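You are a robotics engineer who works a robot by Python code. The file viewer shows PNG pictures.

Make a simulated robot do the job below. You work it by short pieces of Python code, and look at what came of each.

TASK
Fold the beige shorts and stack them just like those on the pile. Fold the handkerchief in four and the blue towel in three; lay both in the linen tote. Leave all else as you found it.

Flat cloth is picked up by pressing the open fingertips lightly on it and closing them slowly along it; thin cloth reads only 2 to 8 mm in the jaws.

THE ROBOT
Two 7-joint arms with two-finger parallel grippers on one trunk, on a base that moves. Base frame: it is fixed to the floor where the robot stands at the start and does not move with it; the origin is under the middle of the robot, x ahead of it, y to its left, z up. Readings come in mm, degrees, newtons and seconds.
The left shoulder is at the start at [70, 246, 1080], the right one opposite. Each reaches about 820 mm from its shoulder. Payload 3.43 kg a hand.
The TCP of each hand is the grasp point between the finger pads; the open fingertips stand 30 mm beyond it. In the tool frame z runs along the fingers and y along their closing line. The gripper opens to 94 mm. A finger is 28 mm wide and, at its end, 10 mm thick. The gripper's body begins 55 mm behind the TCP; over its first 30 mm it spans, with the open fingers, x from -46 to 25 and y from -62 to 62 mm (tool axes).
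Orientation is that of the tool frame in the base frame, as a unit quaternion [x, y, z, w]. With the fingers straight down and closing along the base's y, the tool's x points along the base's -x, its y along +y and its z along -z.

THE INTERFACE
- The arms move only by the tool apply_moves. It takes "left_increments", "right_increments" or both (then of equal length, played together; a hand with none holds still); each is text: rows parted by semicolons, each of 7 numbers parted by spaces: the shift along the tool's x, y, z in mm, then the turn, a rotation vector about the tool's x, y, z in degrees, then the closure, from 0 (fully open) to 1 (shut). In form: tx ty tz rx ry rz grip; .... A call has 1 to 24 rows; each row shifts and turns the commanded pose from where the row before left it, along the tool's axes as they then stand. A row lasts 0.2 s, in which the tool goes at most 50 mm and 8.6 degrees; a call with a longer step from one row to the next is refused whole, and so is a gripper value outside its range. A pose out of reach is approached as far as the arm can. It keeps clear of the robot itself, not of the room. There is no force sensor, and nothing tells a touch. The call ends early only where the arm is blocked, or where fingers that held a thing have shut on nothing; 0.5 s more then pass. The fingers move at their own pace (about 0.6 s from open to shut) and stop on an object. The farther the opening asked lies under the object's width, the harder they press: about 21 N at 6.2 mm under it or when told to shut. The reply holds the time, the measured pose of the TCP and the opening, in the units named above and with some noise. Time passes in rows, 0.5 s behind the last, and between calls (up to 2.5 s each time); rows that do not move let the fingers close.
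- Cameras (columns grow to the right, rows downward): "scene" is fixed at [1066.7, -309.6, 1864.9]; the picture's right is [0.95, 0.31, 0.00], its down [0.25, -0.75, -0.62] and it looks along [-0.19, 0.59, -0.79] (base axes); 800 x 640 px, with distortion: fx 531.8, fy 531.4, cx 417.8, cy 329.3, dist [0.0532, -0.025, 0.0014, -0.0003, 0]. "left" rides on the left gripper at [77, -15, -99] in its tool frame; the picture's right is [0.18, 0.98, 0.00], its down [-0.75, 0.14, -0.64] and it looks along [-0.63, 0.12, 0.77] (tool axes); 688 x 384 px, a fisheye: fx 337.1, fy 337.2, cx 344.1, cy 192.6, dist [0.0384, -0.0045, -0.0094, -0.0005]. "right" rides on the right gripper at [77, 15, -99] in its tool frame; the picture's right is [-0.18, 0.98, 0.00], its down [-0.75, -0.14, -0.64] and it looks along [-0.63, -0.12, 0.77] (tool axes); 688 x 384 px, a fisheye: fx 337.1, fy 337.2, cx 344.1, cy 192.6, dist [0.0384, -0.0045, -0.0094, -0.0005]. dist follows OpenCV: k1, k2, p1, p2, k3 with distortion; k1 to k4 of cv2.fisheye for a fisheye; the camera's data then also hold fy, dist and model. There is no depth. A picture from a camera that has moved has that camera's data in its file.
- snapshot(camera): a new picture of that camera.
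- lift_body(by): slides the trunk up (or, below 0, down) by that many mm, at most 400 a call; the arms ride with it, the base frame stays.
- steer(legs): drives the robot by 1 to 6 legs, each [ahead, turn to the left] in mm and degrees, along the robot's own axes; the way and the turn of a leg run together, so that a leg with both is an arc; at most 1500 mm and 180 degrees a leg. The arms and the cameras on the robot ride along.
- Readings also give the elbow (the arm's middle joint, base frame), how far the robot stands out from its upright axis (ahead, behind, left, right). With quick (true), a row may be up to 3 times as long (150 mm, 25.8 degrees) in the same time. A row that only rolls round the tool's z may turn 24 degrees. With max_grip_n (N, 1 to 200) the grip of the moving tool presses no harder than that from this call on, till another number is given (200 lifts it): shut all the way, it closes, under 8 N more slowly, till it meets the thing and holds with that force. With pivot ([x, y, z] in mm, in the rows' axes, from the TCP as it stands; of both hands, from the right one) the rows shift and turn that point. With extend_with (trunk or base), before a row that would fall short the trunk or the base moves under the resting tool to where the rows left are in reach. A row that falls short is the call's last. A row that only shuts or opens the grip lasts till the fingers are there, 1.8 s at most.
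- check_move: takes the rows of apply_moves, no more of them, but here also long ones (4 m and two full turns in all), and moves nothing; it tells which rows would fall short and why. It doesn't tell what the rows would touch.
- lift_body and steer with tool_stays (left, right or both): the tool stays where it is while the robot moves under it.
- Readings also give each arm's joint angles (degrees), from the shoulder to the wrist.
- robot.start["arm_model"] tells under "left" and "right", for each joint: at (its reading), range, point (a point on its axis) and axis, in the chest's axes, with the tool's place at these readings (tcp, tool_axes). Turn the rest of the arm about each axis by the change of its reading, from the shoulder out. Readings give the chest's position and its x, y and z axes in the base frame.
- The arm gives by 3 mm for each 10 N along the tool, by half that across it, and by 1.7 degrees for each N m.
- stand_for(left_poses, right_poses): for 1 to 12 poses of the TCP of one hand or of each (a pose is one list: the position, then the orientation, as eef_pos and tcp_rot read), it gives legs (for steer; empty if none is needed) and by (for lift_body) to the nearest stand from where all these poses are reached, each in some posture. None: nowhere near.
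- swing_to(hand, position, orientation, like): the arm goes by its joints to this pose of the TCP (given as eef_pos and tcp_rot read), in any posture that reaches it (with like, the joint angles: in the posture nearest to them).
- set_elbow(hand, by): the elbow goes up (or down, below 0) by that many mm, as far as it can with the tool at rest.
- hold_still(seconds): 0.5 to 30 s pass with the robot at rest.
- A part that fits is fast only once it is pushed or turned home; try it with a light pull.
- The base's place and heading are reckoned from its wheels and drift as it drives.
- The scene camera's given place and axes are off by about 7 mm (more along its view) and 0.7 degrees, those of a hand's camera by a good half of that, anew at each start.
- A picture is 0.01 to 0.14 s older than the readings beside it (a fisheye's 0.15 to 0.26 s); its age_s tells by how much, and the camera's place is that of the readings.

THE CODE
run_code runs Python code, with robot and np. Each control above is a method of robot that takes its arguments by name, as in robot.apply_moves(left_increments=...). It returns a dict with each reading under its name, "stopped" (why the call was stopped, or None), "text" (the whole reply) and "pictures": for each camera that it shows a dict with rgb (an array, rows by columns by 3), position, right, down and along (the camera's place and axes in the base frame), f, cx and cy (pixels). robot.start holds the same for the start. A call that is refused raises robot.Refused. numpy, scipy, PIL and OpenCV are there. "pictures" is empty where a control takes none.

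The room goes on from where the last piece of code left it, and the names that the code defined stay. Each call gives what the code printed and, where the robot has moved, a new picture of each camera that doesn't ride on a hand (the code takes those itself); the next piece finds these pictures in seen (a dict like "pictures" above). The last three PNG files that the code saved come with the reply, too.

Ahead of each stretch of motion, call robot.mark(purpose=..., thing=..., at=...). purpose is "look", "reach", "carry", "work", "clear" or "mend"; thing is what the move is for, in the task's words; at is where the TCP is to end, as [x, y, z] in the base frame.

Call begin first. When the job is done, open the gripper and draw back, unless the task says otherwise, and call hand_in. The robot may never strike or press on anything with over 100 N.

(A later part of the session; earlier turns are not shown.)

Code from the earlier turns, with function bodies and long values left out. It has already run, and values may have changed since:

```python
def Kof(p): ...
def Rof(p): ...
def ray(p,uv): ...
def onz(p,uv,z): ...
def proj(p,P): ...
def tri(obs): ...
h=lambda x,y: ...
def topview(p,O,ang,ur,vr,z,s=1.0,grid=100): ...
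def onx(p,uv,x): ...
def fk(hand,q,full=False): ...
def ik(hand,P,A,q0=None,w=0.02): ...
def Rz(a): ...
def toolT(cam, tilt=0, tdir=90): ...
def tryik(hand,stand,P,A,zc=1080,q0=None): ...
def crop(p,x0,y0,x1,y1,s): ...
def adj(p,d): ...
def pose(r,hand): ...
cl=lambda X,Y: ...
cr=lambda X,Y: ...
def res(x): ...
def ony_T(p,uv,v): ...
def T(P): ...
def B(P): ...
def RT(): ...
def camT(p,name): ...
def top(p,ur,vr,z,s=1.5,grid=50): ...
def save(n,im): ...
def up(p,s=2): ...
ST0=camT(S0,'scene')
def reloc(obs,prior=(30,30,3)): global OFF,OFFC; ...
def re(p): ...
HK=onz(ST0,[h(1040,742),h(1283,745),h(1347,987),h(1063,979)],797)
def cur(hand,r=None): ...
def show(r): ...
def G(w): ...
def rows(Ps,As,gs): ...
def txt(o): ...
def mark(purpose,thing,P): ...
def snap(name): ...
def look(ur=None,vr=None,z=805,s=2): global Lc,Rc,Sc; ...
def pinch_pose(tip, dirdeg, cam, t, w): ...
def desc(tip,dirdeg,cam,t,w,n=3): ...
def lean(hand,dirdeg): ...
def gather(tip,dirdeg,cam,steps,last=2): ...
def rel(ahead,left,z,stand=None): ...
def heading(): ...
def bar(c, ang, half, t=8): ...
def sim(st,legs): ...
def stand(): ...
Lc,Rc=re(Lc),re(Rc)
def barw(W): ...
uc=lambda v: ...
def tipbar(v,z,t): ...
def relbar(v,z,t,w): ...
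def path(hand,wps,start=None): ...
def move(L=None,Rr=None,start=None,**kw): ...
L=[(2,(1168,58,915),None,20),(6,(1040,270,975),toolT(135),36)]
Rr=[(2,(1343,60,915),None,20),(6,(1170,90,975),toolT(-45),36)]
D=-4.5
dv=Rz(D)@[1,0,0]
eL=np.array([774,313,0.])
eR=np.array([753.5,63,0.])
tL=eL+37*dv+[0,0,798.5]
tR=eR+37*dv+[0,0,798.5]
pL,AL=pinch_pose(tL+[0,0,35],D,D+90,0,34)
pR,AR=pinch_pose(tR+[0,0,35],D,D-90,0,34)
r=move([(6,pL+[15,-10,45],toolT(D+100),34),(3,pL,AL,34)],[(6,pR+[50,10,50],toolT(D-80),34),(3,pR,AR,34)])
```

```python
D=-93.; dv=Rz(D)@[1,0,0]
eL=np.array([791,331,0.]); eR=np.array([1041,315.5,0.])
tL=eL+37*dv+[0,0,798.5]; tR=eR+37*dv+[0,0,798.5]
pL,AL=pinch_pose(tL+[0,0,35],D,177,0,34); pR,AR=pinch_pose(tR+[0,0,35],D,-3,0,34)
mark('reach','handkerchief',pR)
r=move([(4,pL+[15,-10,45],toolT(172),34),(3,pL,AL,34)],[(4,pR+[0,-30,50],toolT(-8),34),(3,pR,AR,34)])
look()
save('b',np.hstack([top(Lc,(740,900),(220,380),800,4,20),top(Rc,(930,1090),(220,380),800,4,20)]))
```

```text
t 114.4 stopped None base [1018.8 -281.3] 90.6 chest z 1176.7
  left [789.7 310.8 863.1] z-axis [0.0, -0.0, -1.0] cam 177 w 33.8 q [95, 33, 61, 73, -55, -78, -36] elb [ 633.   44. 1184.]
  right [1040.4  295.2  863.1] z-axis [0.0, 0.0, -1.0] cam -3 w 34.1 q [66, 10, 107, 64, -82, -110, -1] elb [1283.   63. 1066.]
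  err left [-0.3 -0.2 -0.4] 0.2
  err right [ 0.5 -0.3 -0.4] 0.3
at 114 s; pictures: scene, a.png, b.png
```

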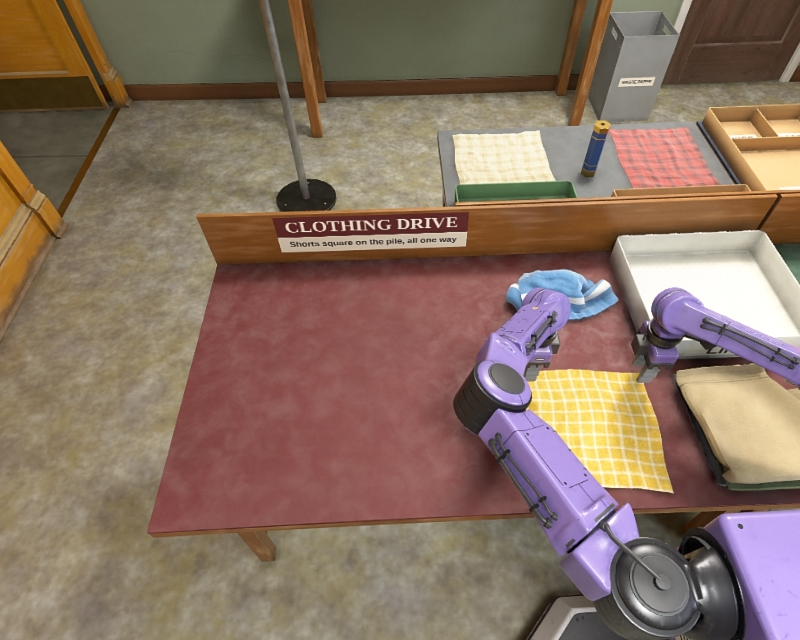

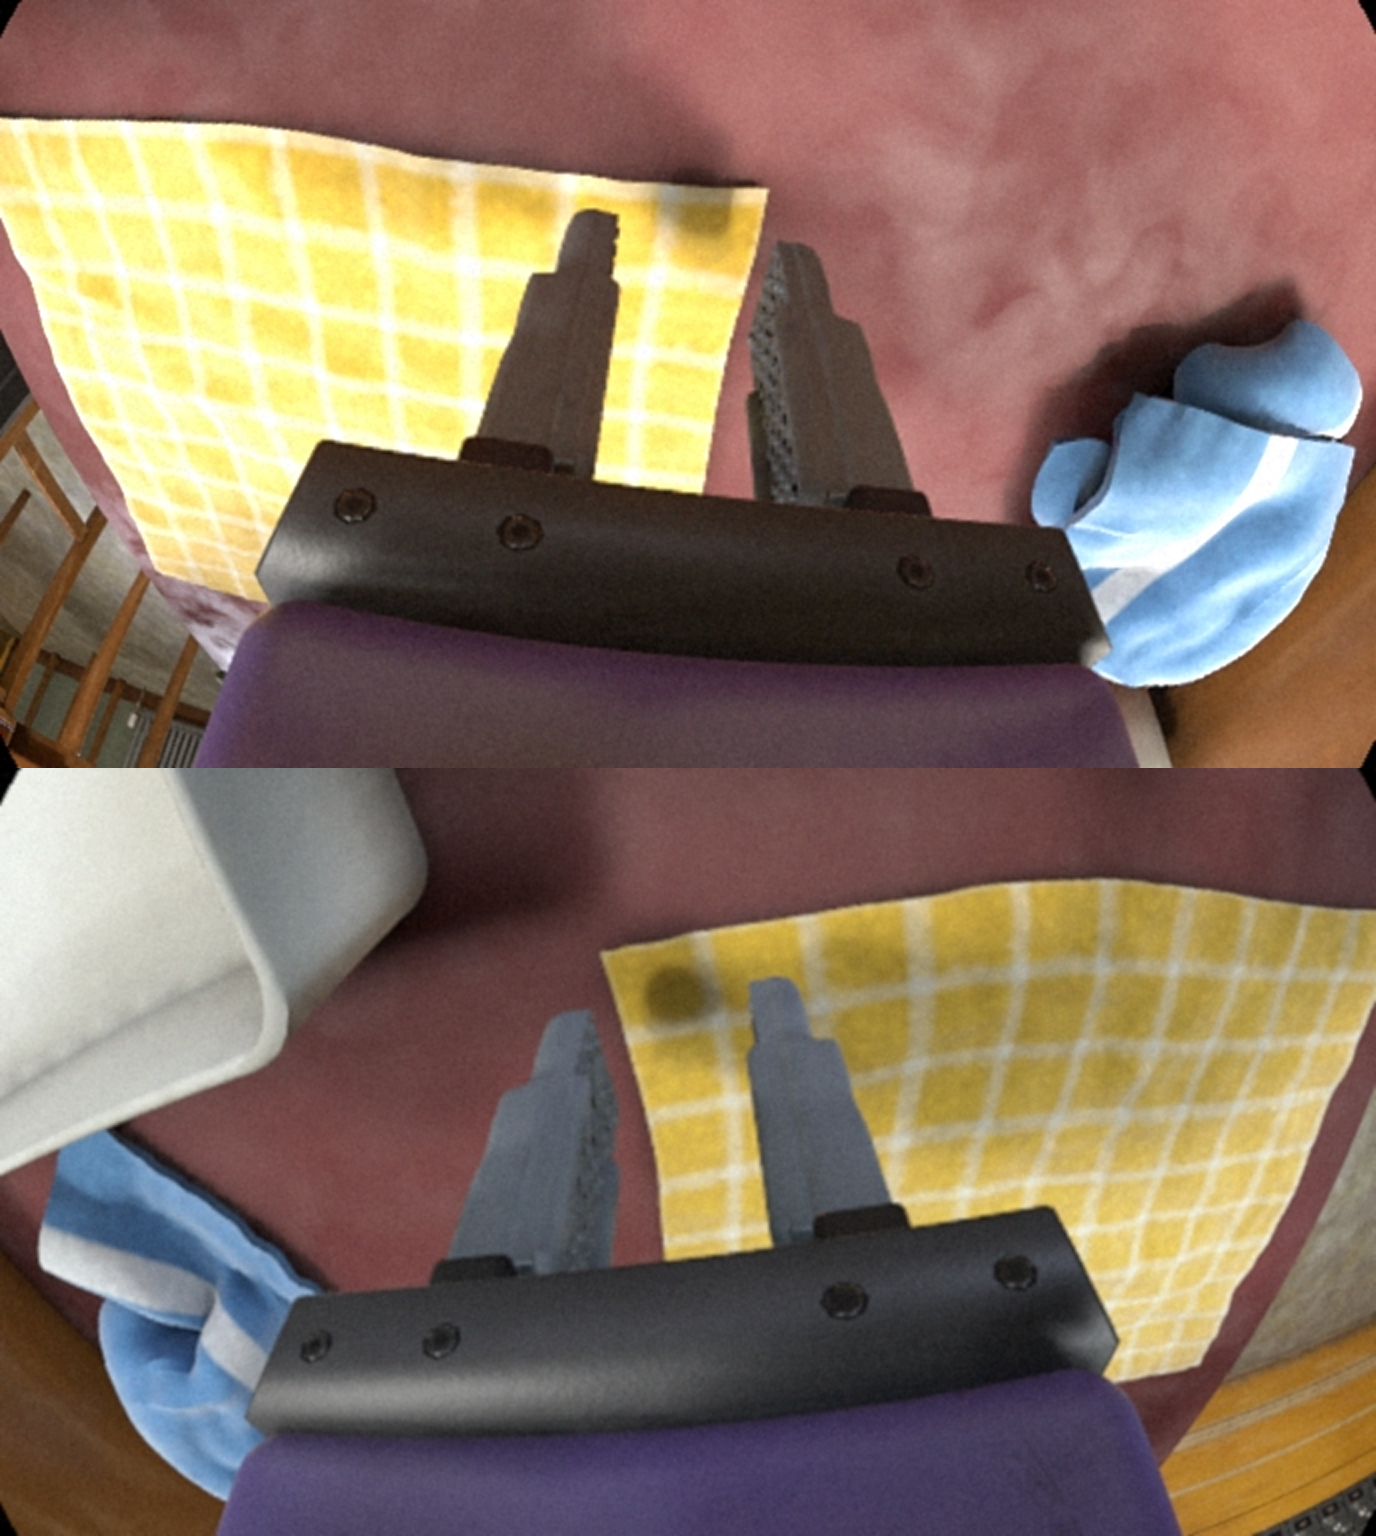

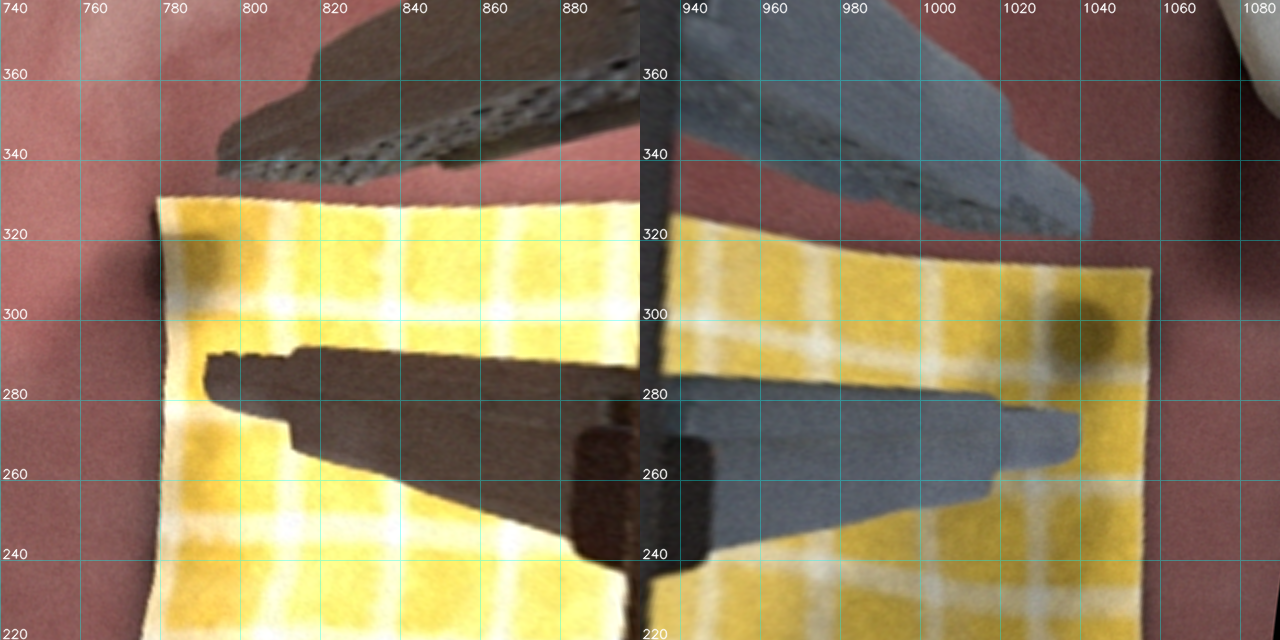

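```python
eL=np.array([796,330,0.]); eR=np.array([1041,313,0.])
tL=eL+37*dv+[0,0,798.5]; tR=eR+37*dv+[0,0,798.5]
st=[(4,0,16),(3,0,3)]
mark('work','handkerchief',pinch_pose(tR,D,-3,0,3)[0])
r=move(desc(tL,D,177,0,34,2)+gather(tL,D,177,st,1),desc(tR,D,-3,0,34,2)+gather(tR,D,-3,st,1))
look((700,1150),(-30,400),800,2.5)
```

```text
t 118.2 stopped None base [1018.8 -281.3] 90.6 chest z 1176.1
  left [794.9 294.8 831.2] z-axis [-0.0, 0.0, -1.0] cam 177 w 1.9 q [92, 33, 60, 76, -60, -74, -33] elb [ 632.   43. 1171.]
  right [1038.4  277.4  831.3] z-axis [-0.01, 0.0, -1.0] cam -3 w 1.9 q [62, 11, 106, 67, -85, -106, -1] elb [1290.   54. 1048.]
  err left [0.8 0.3 2.7] 0.4
  err right [-0.8 -0.1  2.8] 0.6
at 118 s; pictures: scene, a.png, b.png
```

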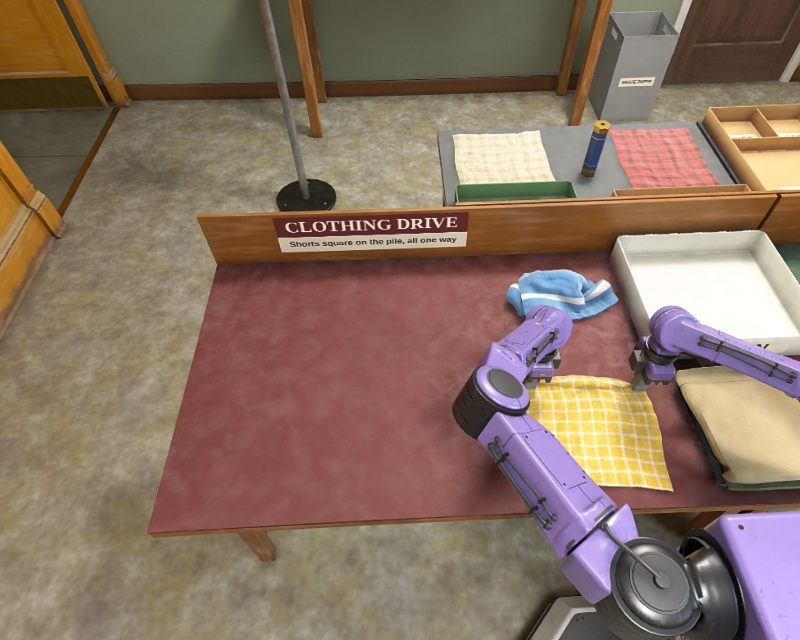

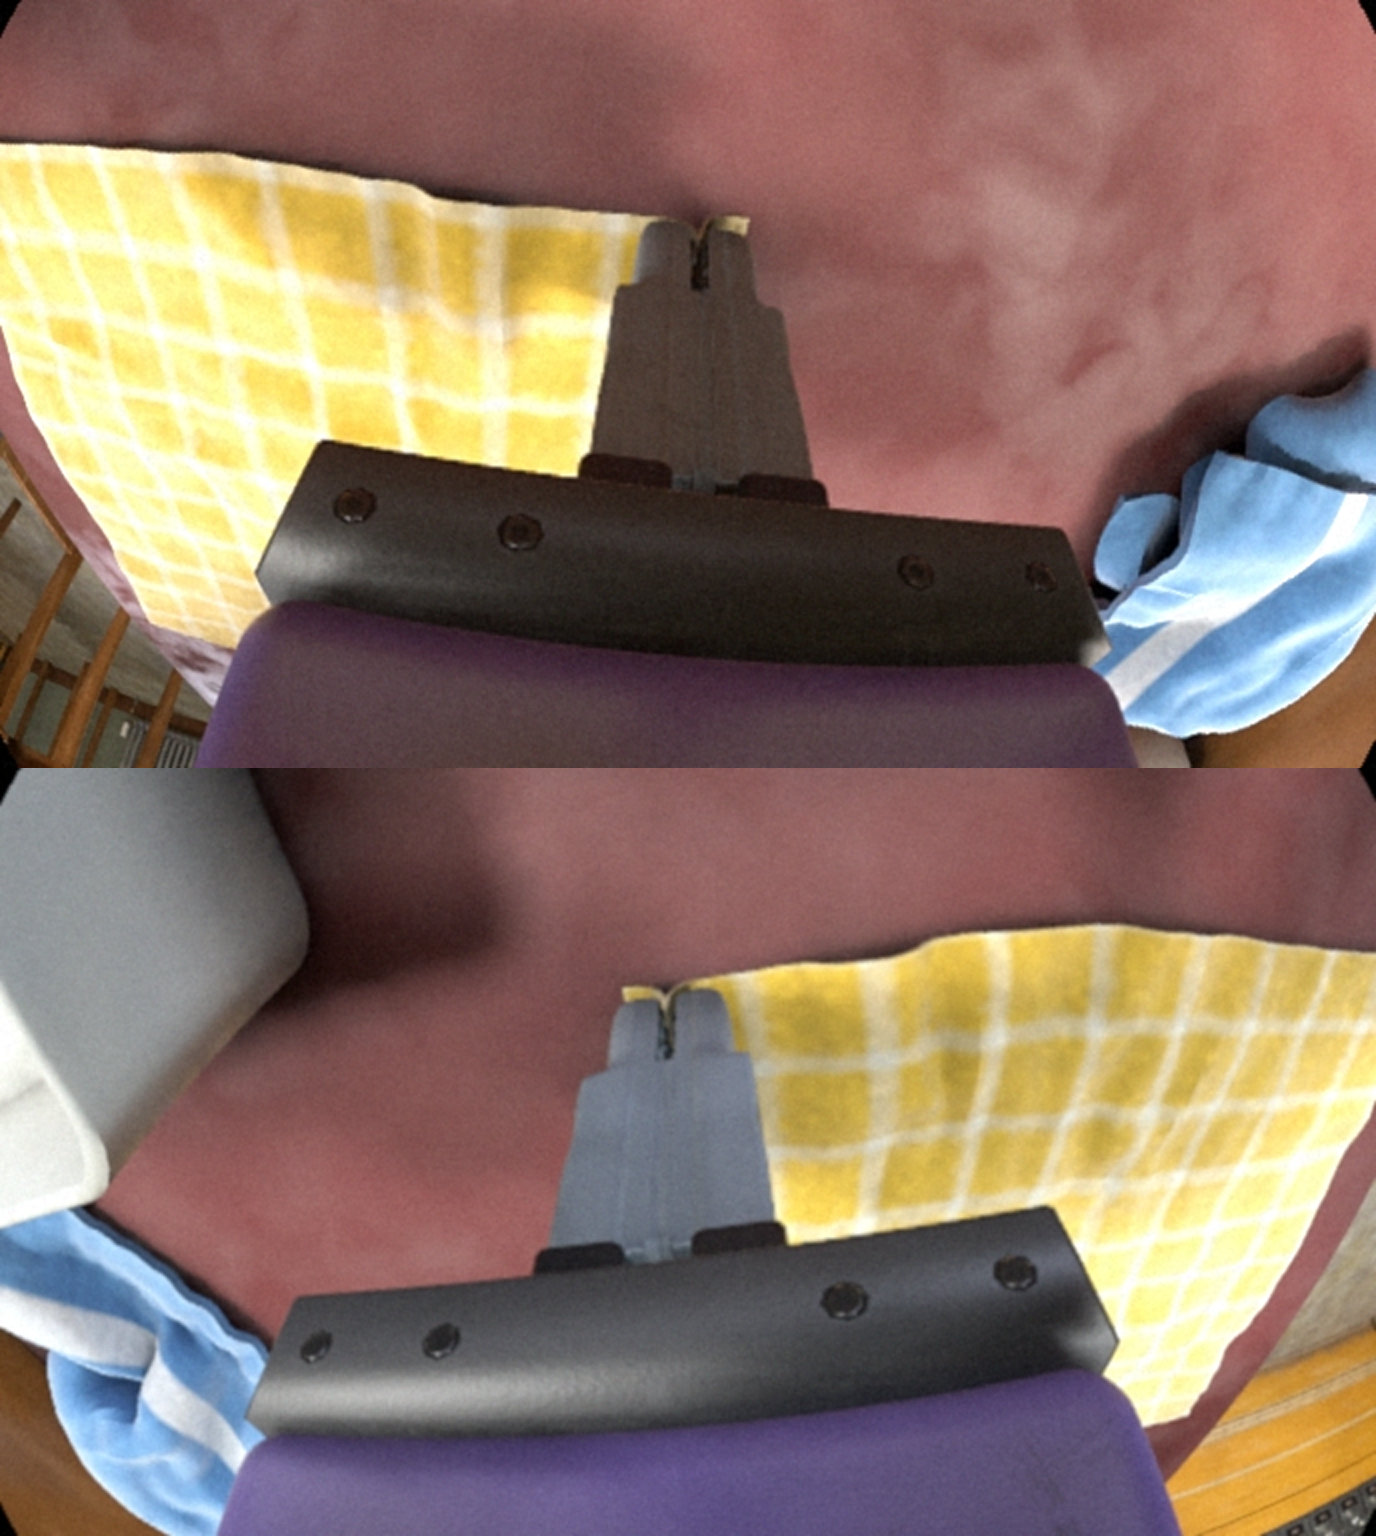

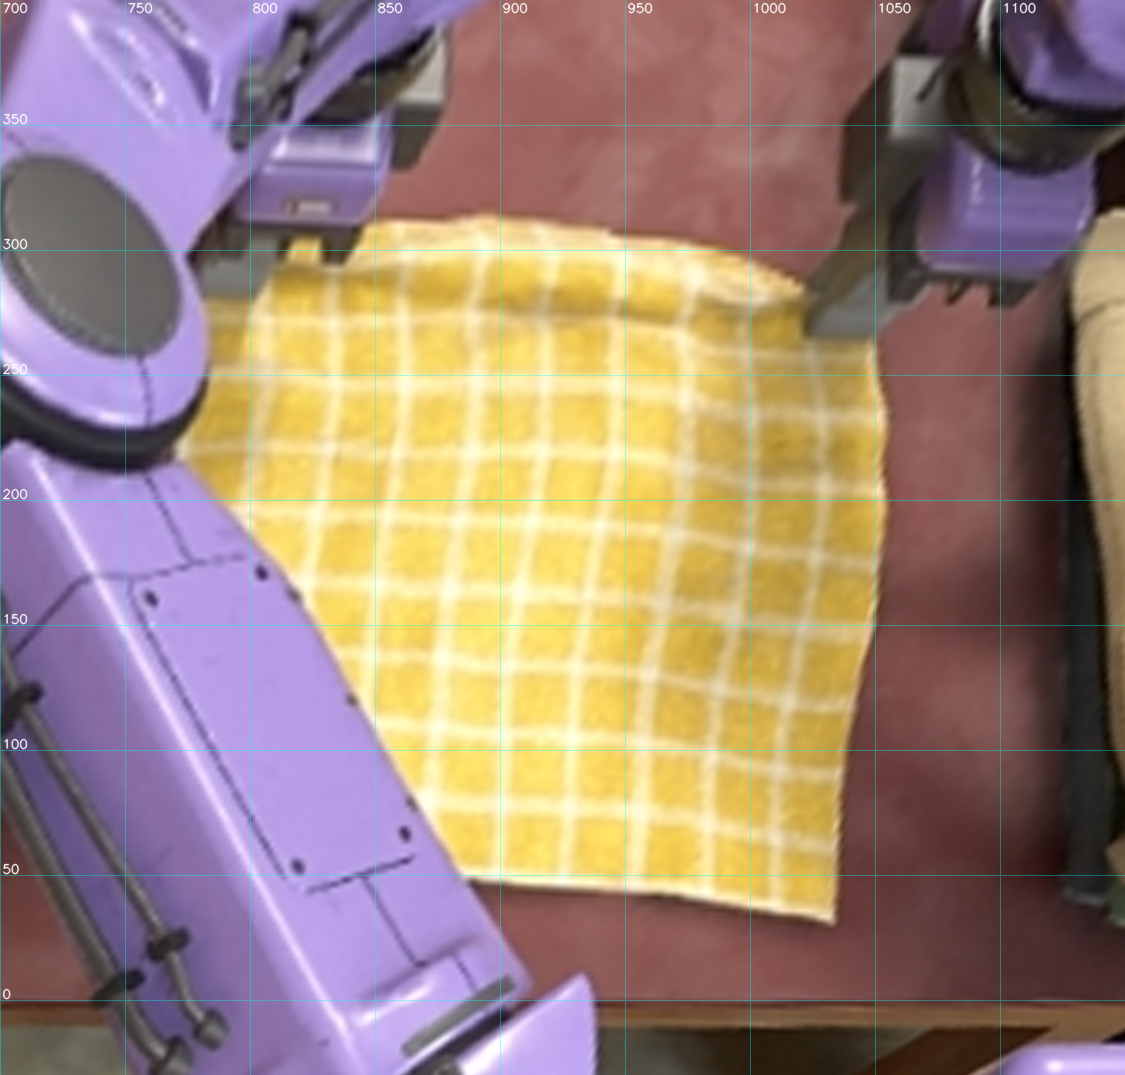

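```python
def tip2tcp(tip,A): return np.array(tip,float)-30*A[:,2]
def foldarc(p0,p1,cam0,cam1,back,H,tilt,zend,n=(2,3,3,2),z0=801):
    # fingertips from p0 to p1 (u,v) in a low arc; at the end the fingers lean toward 'back'
    p0=np.array(p0,float); p1=np.array(p1,float); o=[]
    for k,s,z,t in zip(n,(.10,.5,.88,1),(z0+.45*H,z0+H,max(zend+6,z0+.5*H),zend),(0,.4,.85,1)):
        A=toolT(cam0+(cam1-cam0)*s,tilt*t,back); o.append((k,tip2tcp(np.r_[p0+(p1-p0)*s,z],A),A,None))
    return o
mark('work','handkerchief',(1018,55,838))
L=foldarc((795,294.5),(772,87),177,177,87,80,30,812); Rr=foldarc((1038.5,277.5),(1018,70),-3,-4,86,80,30,812)
r=move(L,Rr,start='cmd')
look((700,1150),(-30,400),800,2.5)
save('c',np.hstack([top(Lc,(720,920),(0,220),802,4,20),top(Rc,(880,1080),(0,220),802,4,20)]))
```

```text
t 120.9 stopped None base [1018.8 -281.3] 90.6 chest z 1177.1
  left [771.9  71.7 838.4] z-axis [0.03, 0.5, -0.87] cam 177 w 1.9 q [96, 78, 40, 143, -142, -68, 15] elb [ 492. -132. 1163.]
  right [1017.3   55.1  839.2] z-axis [0.03, 0.5, -0.87] cam -4 w 1.9 q [58, 21, 80, 124, -113, -123, 60] elb [1340.   29. 1023.]
  err left [ 0.7 -0.4  0.4] 0.2
  err right [0.4 0.  1.2] 0.5
at 121 s; pictures: scene, a.png, b.png, c.png
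```

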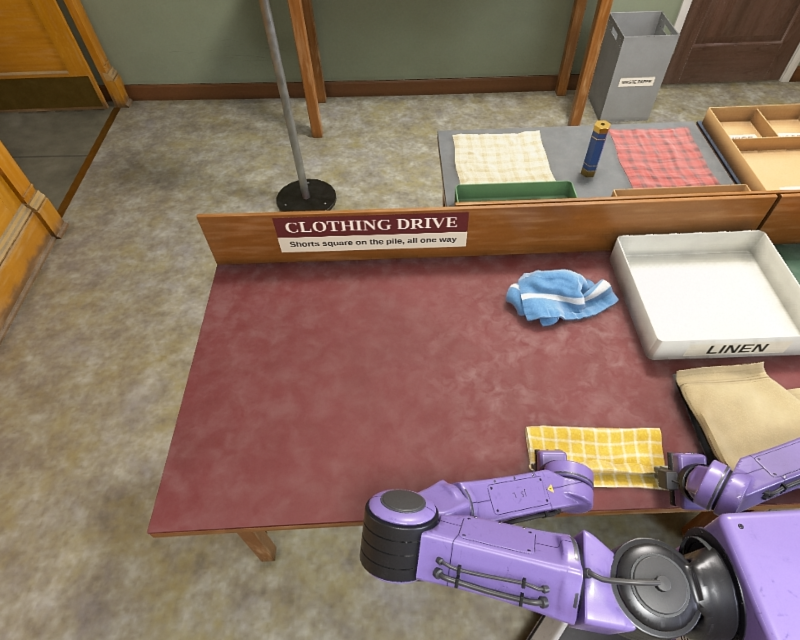

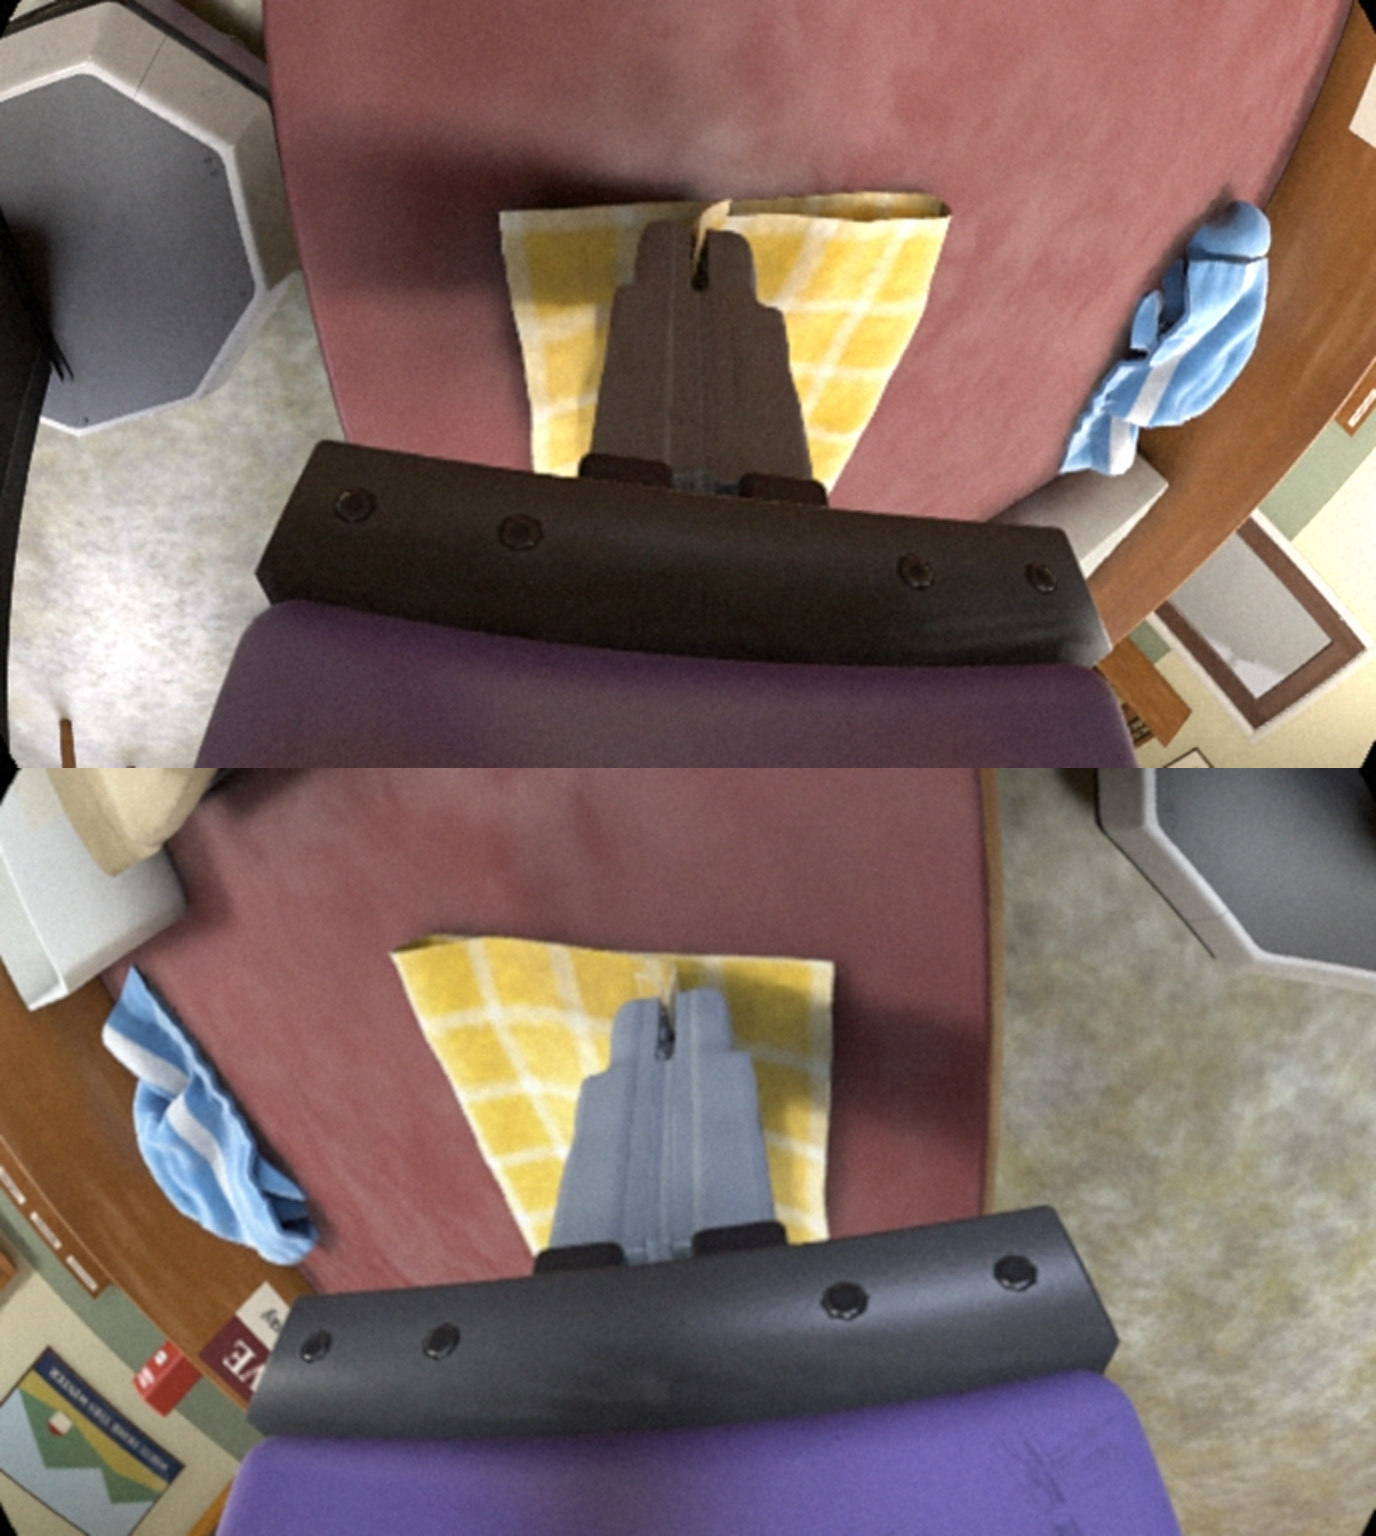

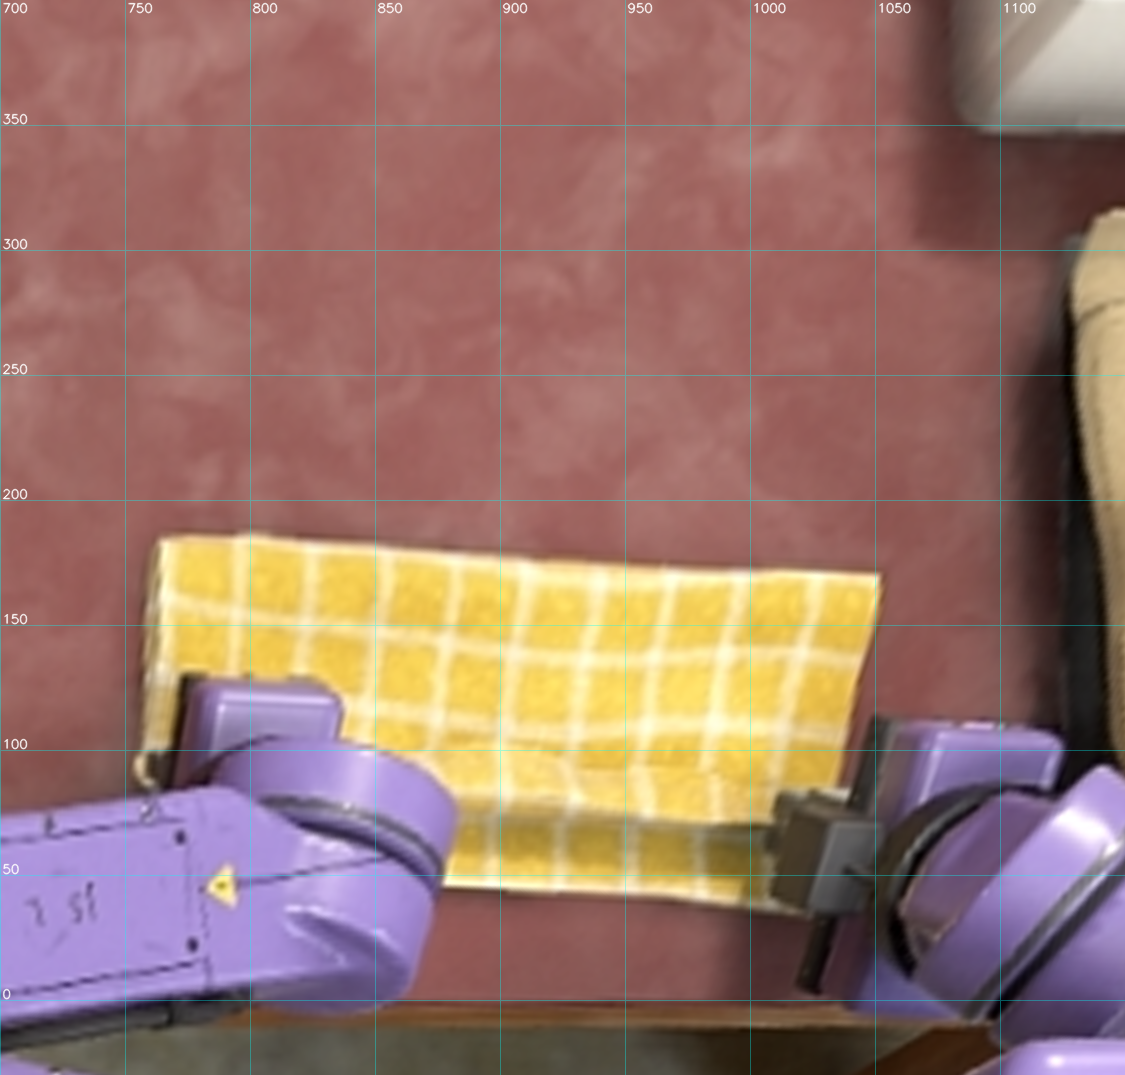

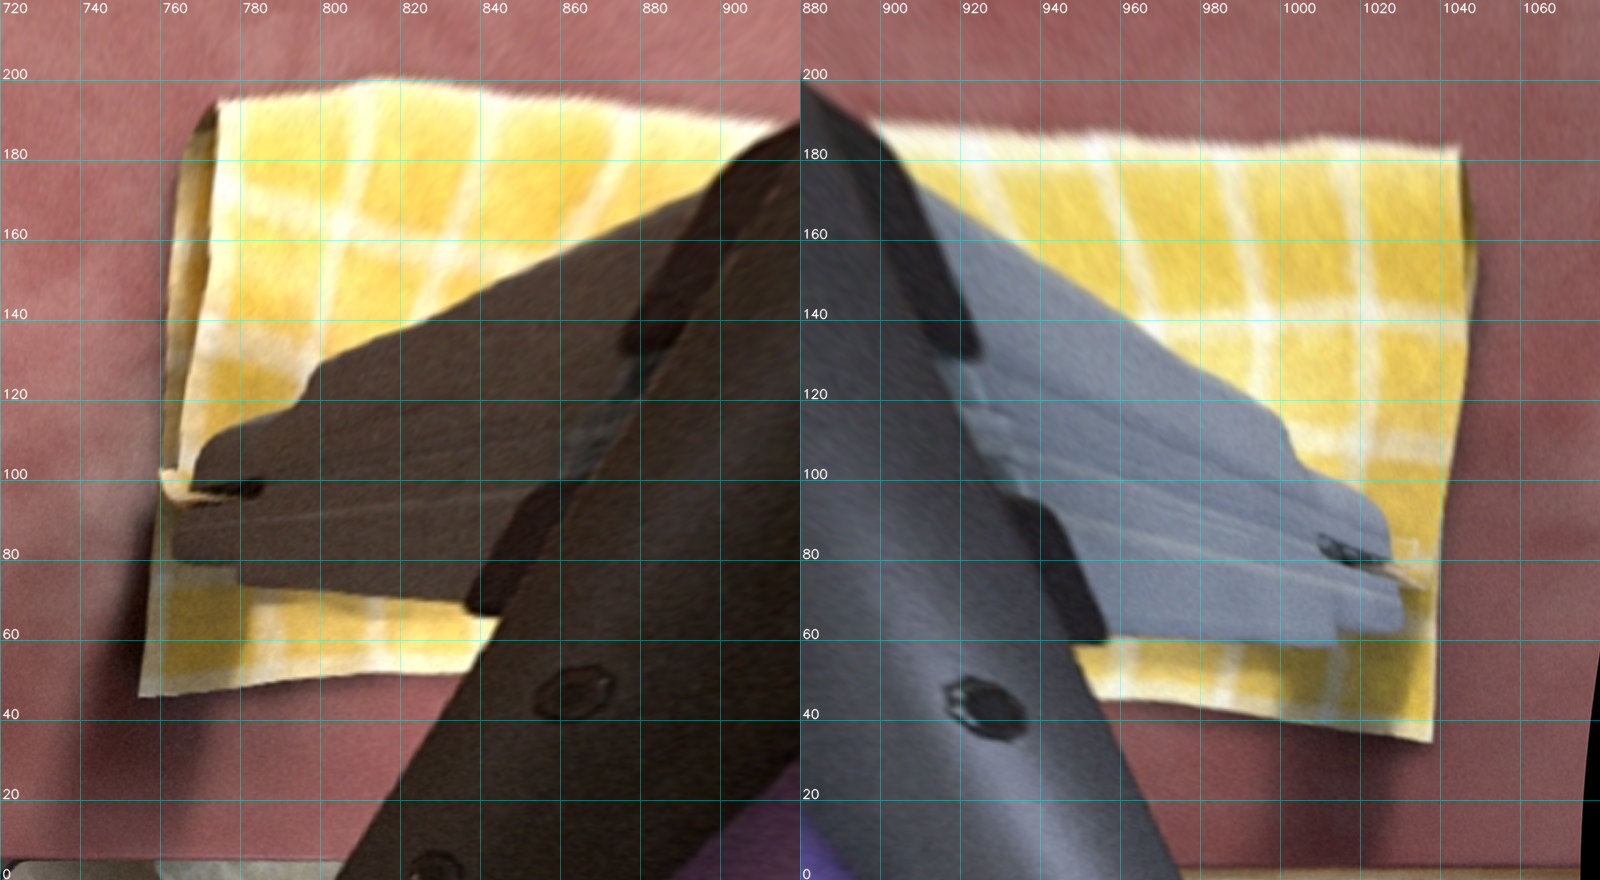

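```python
def release(tip,back,cam,steps):
    # 'tip' is the finger on the fold's side; steps: (rows, way along the brush direction, z, lean, opening)
    o=[]
    for n,s,z,t,w in steps:
        q=np.r_[np.array(tip,float)-s*(Rz(back)@[1,0,0])[:2],z]; p,A=pinch_pose(q,back,cam,t,w); o.append((n,p,A,w))
    return o
st=[(3,2,810,8,34),(2,22,807,2,34),(2,46,807,0,34),(2,52,835,0,34)]
mark('clear','handkerchief',(1013,5,865))
r=move(release((772,88),87,177,st),release((1018,71),86,-4,st))
look((700,1150),(-30,400),800,2.5)
save('c',np.hstack([top(Lc,(720,920),(0,220),802,4,20),top(Rc,(880,1080),(0,220),802,4,20)]))
```

```text
t 123.3 stopped None base [1018.8 -281.3] 90.6 chest z 1177.4
  left [768.2  19.8 864.5] z-axis [-0.01, 0.0, -1.0] cam 177 w 33.8 q [111, 76, 40, 142, -88, -81, -2] elb [ 496. -122. 1188.]
  right [1013.4    1.9  864.5] z-axis [0.0, 0.01, -1.0] cam -4 w 34.1 q [60, 23, 90, 124, -80, -118, 54] elb [1346.   36. 1038.]
  err left [-0.2  0.7 -0.5] 0.5
  err right [ 0.2 -0.3 -0.5] 0.5
at 123 s; pictures: scene, a.png, b.png, c.png
```

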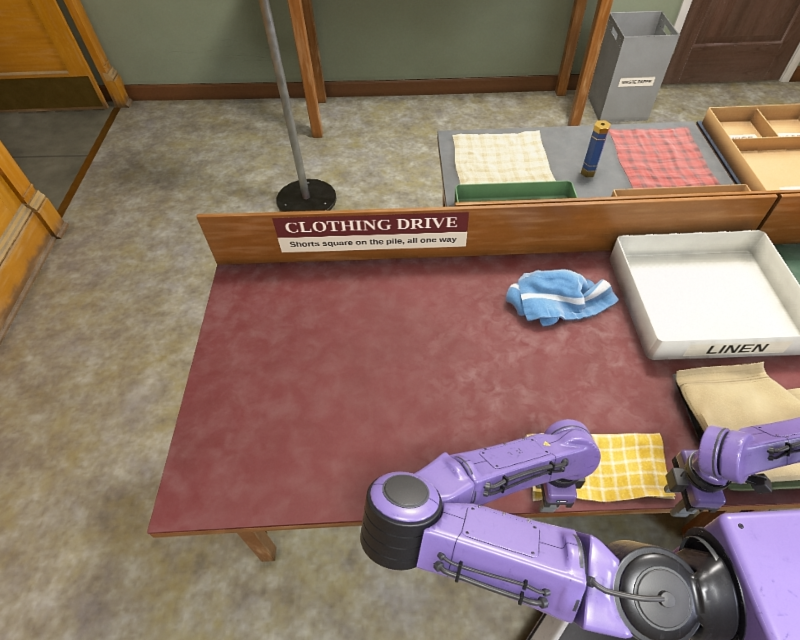

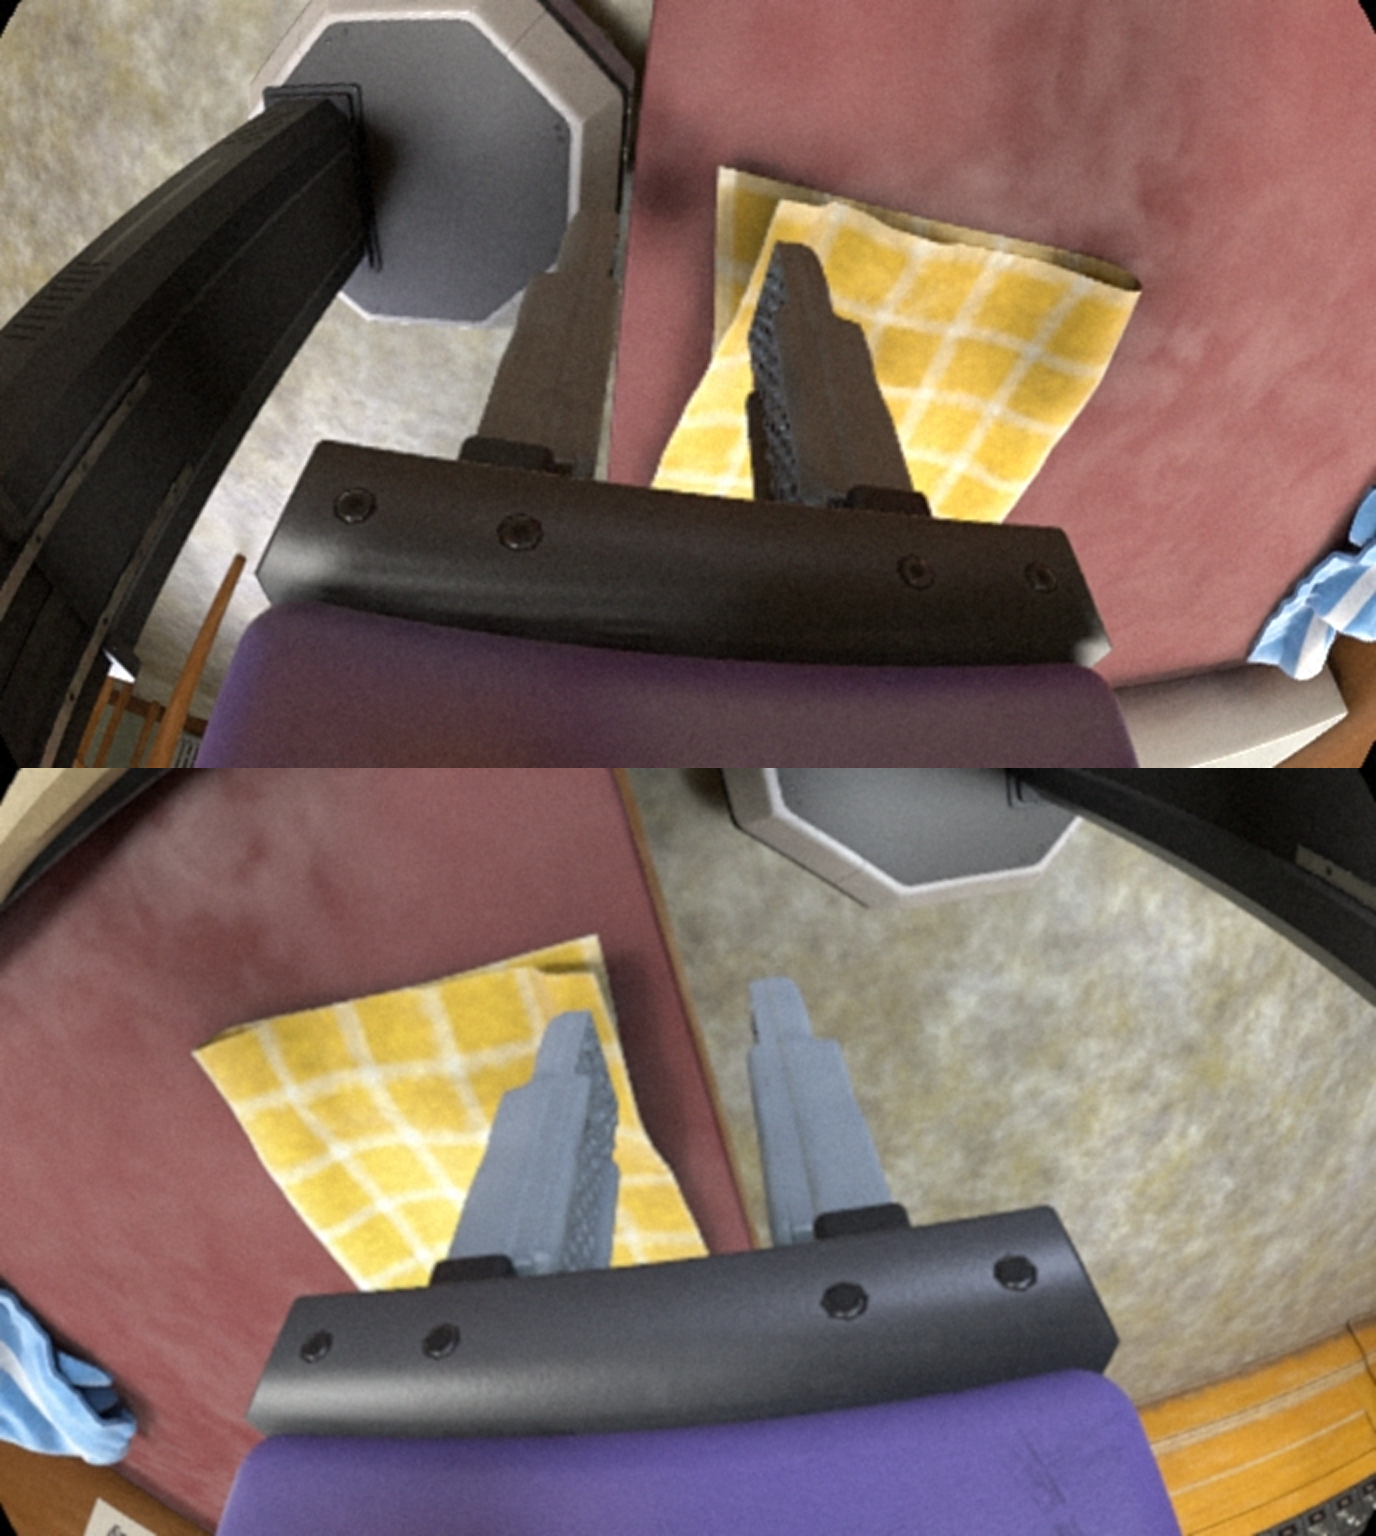

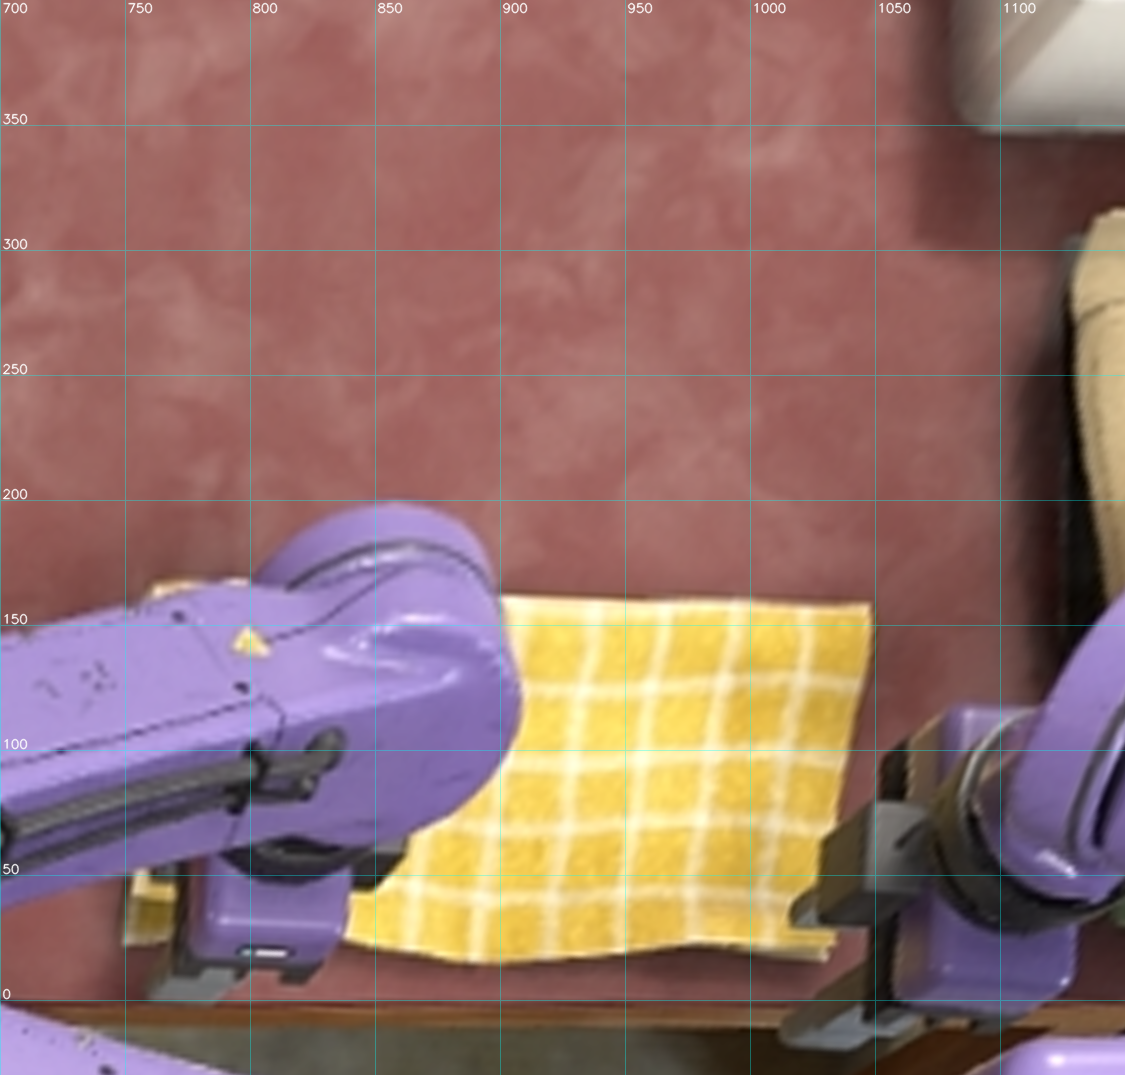

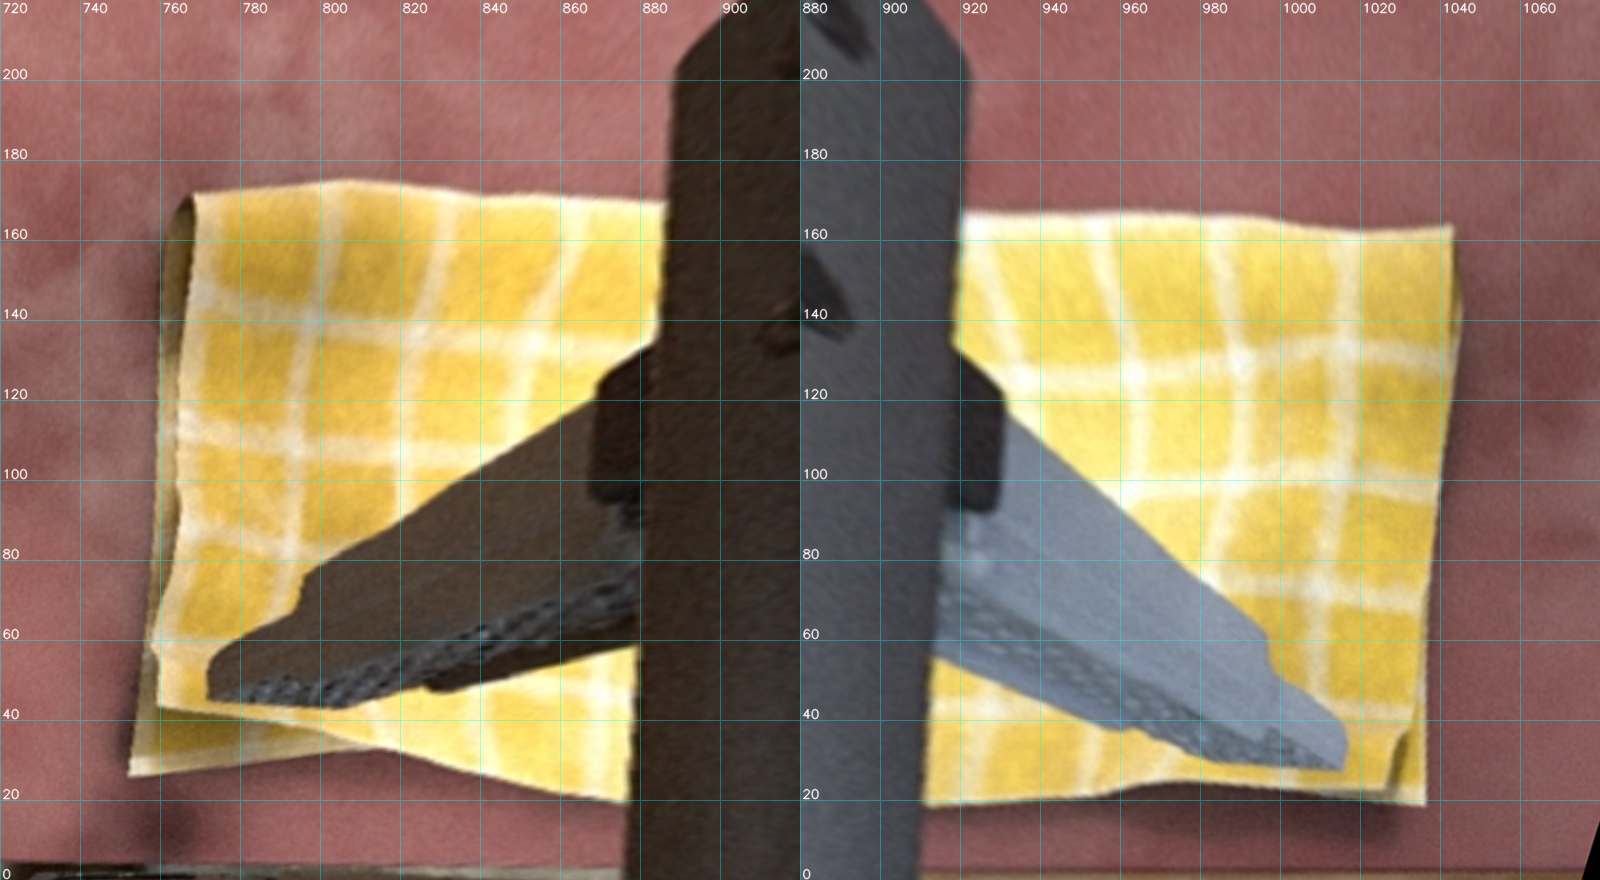

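```python
D=-3.; dv=Rz(D)@[1,0,0]
eL=np.array([755,42,0.]); eR=np.array([761,157,0.])
tL=eL+36*dv+[0,0,798.5]; tR=eR+36*dv+[0,0,798.5]
pL,AL=pinch_pose(tL+[0,0,38],D,D-90,0,40); pR,AR=pinch_pose(tR+[0,0,38],D,D+90,0,40)
mark('reach','handkerchief',pR)
L=[(3,(765,25,895),toolT(200),40),(7,pL+[-3,-6,22],toolT(D-100),40),(3,pL,AL,40)]; Rr=[(3,(985,55,900),toolT(19),40),(7,pR+[15,10,25],toolT(D+80),40),(3,pR,AR,40)]
move(L,Rr,check=True)
```

```text
left 13 rows max 13.5 8.1
right 13 rows max 40.9 8.3
right hand would fall short: row 9, 11, 12, 13 (row 9: the arm would meet the robot's body; short by 17.0 mm and 5.0 degrees; no clear posture reaches the last pose from here; it does with the tool turned by [-5.0, 14.0, 0.0] degrees about the base axes; with extend_with the robot looks for a place from which the rows are in reach)
at 123 s; pictures: scene
```

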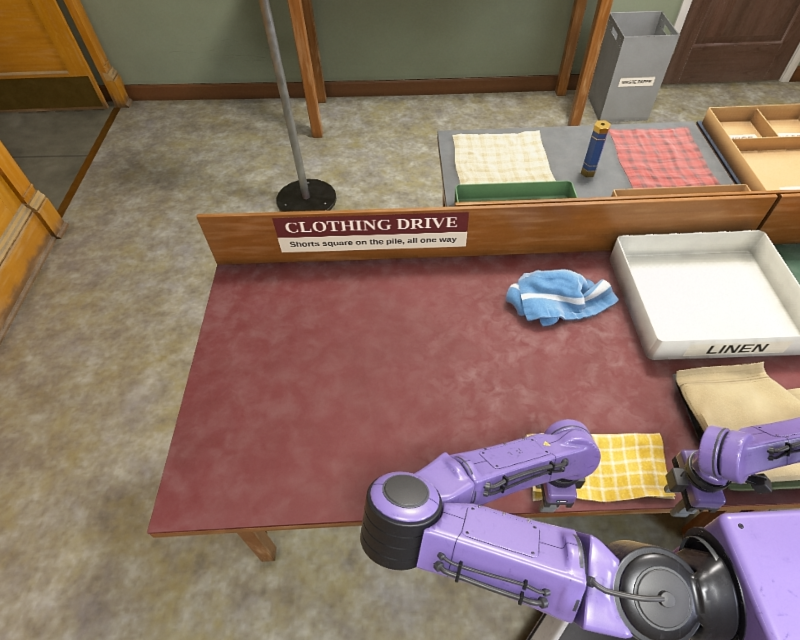

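```python
r=robot.steer(legs=[[0,15]]); show(r)
L=[(7,pL+[-12,-14,25],toolT(D-105),40),(3,pL,AL,40)]; Rr=[(7,pR+[25,-2,28],toolT(D+75),40),(3,pR,AR,40)]
move(L,Rr,check=True)
Lc=snap('left');Rc=snap('right');Sc=snap('scene')
save('a',np.vstack([up(Lc),up(Rc)]))
save('b',np.hstack([top(p,(700,1100),(-30,250),801,1.5) for p in (Sc,Lc,Rc)]))
```

```text
t 124.8 stopped None base [1015.8 -277.8] 105.5 chest z 1177.4
  left [701.1 -54.  864.5] z-axis [-0.01, 0.0, -1.0] cam -168 w 33.8 q [111, 76, 40, 142, -88, -81, -2] elb [ 472. -260. 1188.]
  right [942.   -8.6 864.1] z-axis [0.0, 0.01, -1.0] cam 11 w 34.1 q [60, 23, 90, 124, -80, -118, 54] elb [1254.  109. 1038.]
left 11 rows max 15.4 7.5
right 11 rows max 34.8 7.7
every row is in reach
at 125 s; pictures: scene, a.png, b.png
```

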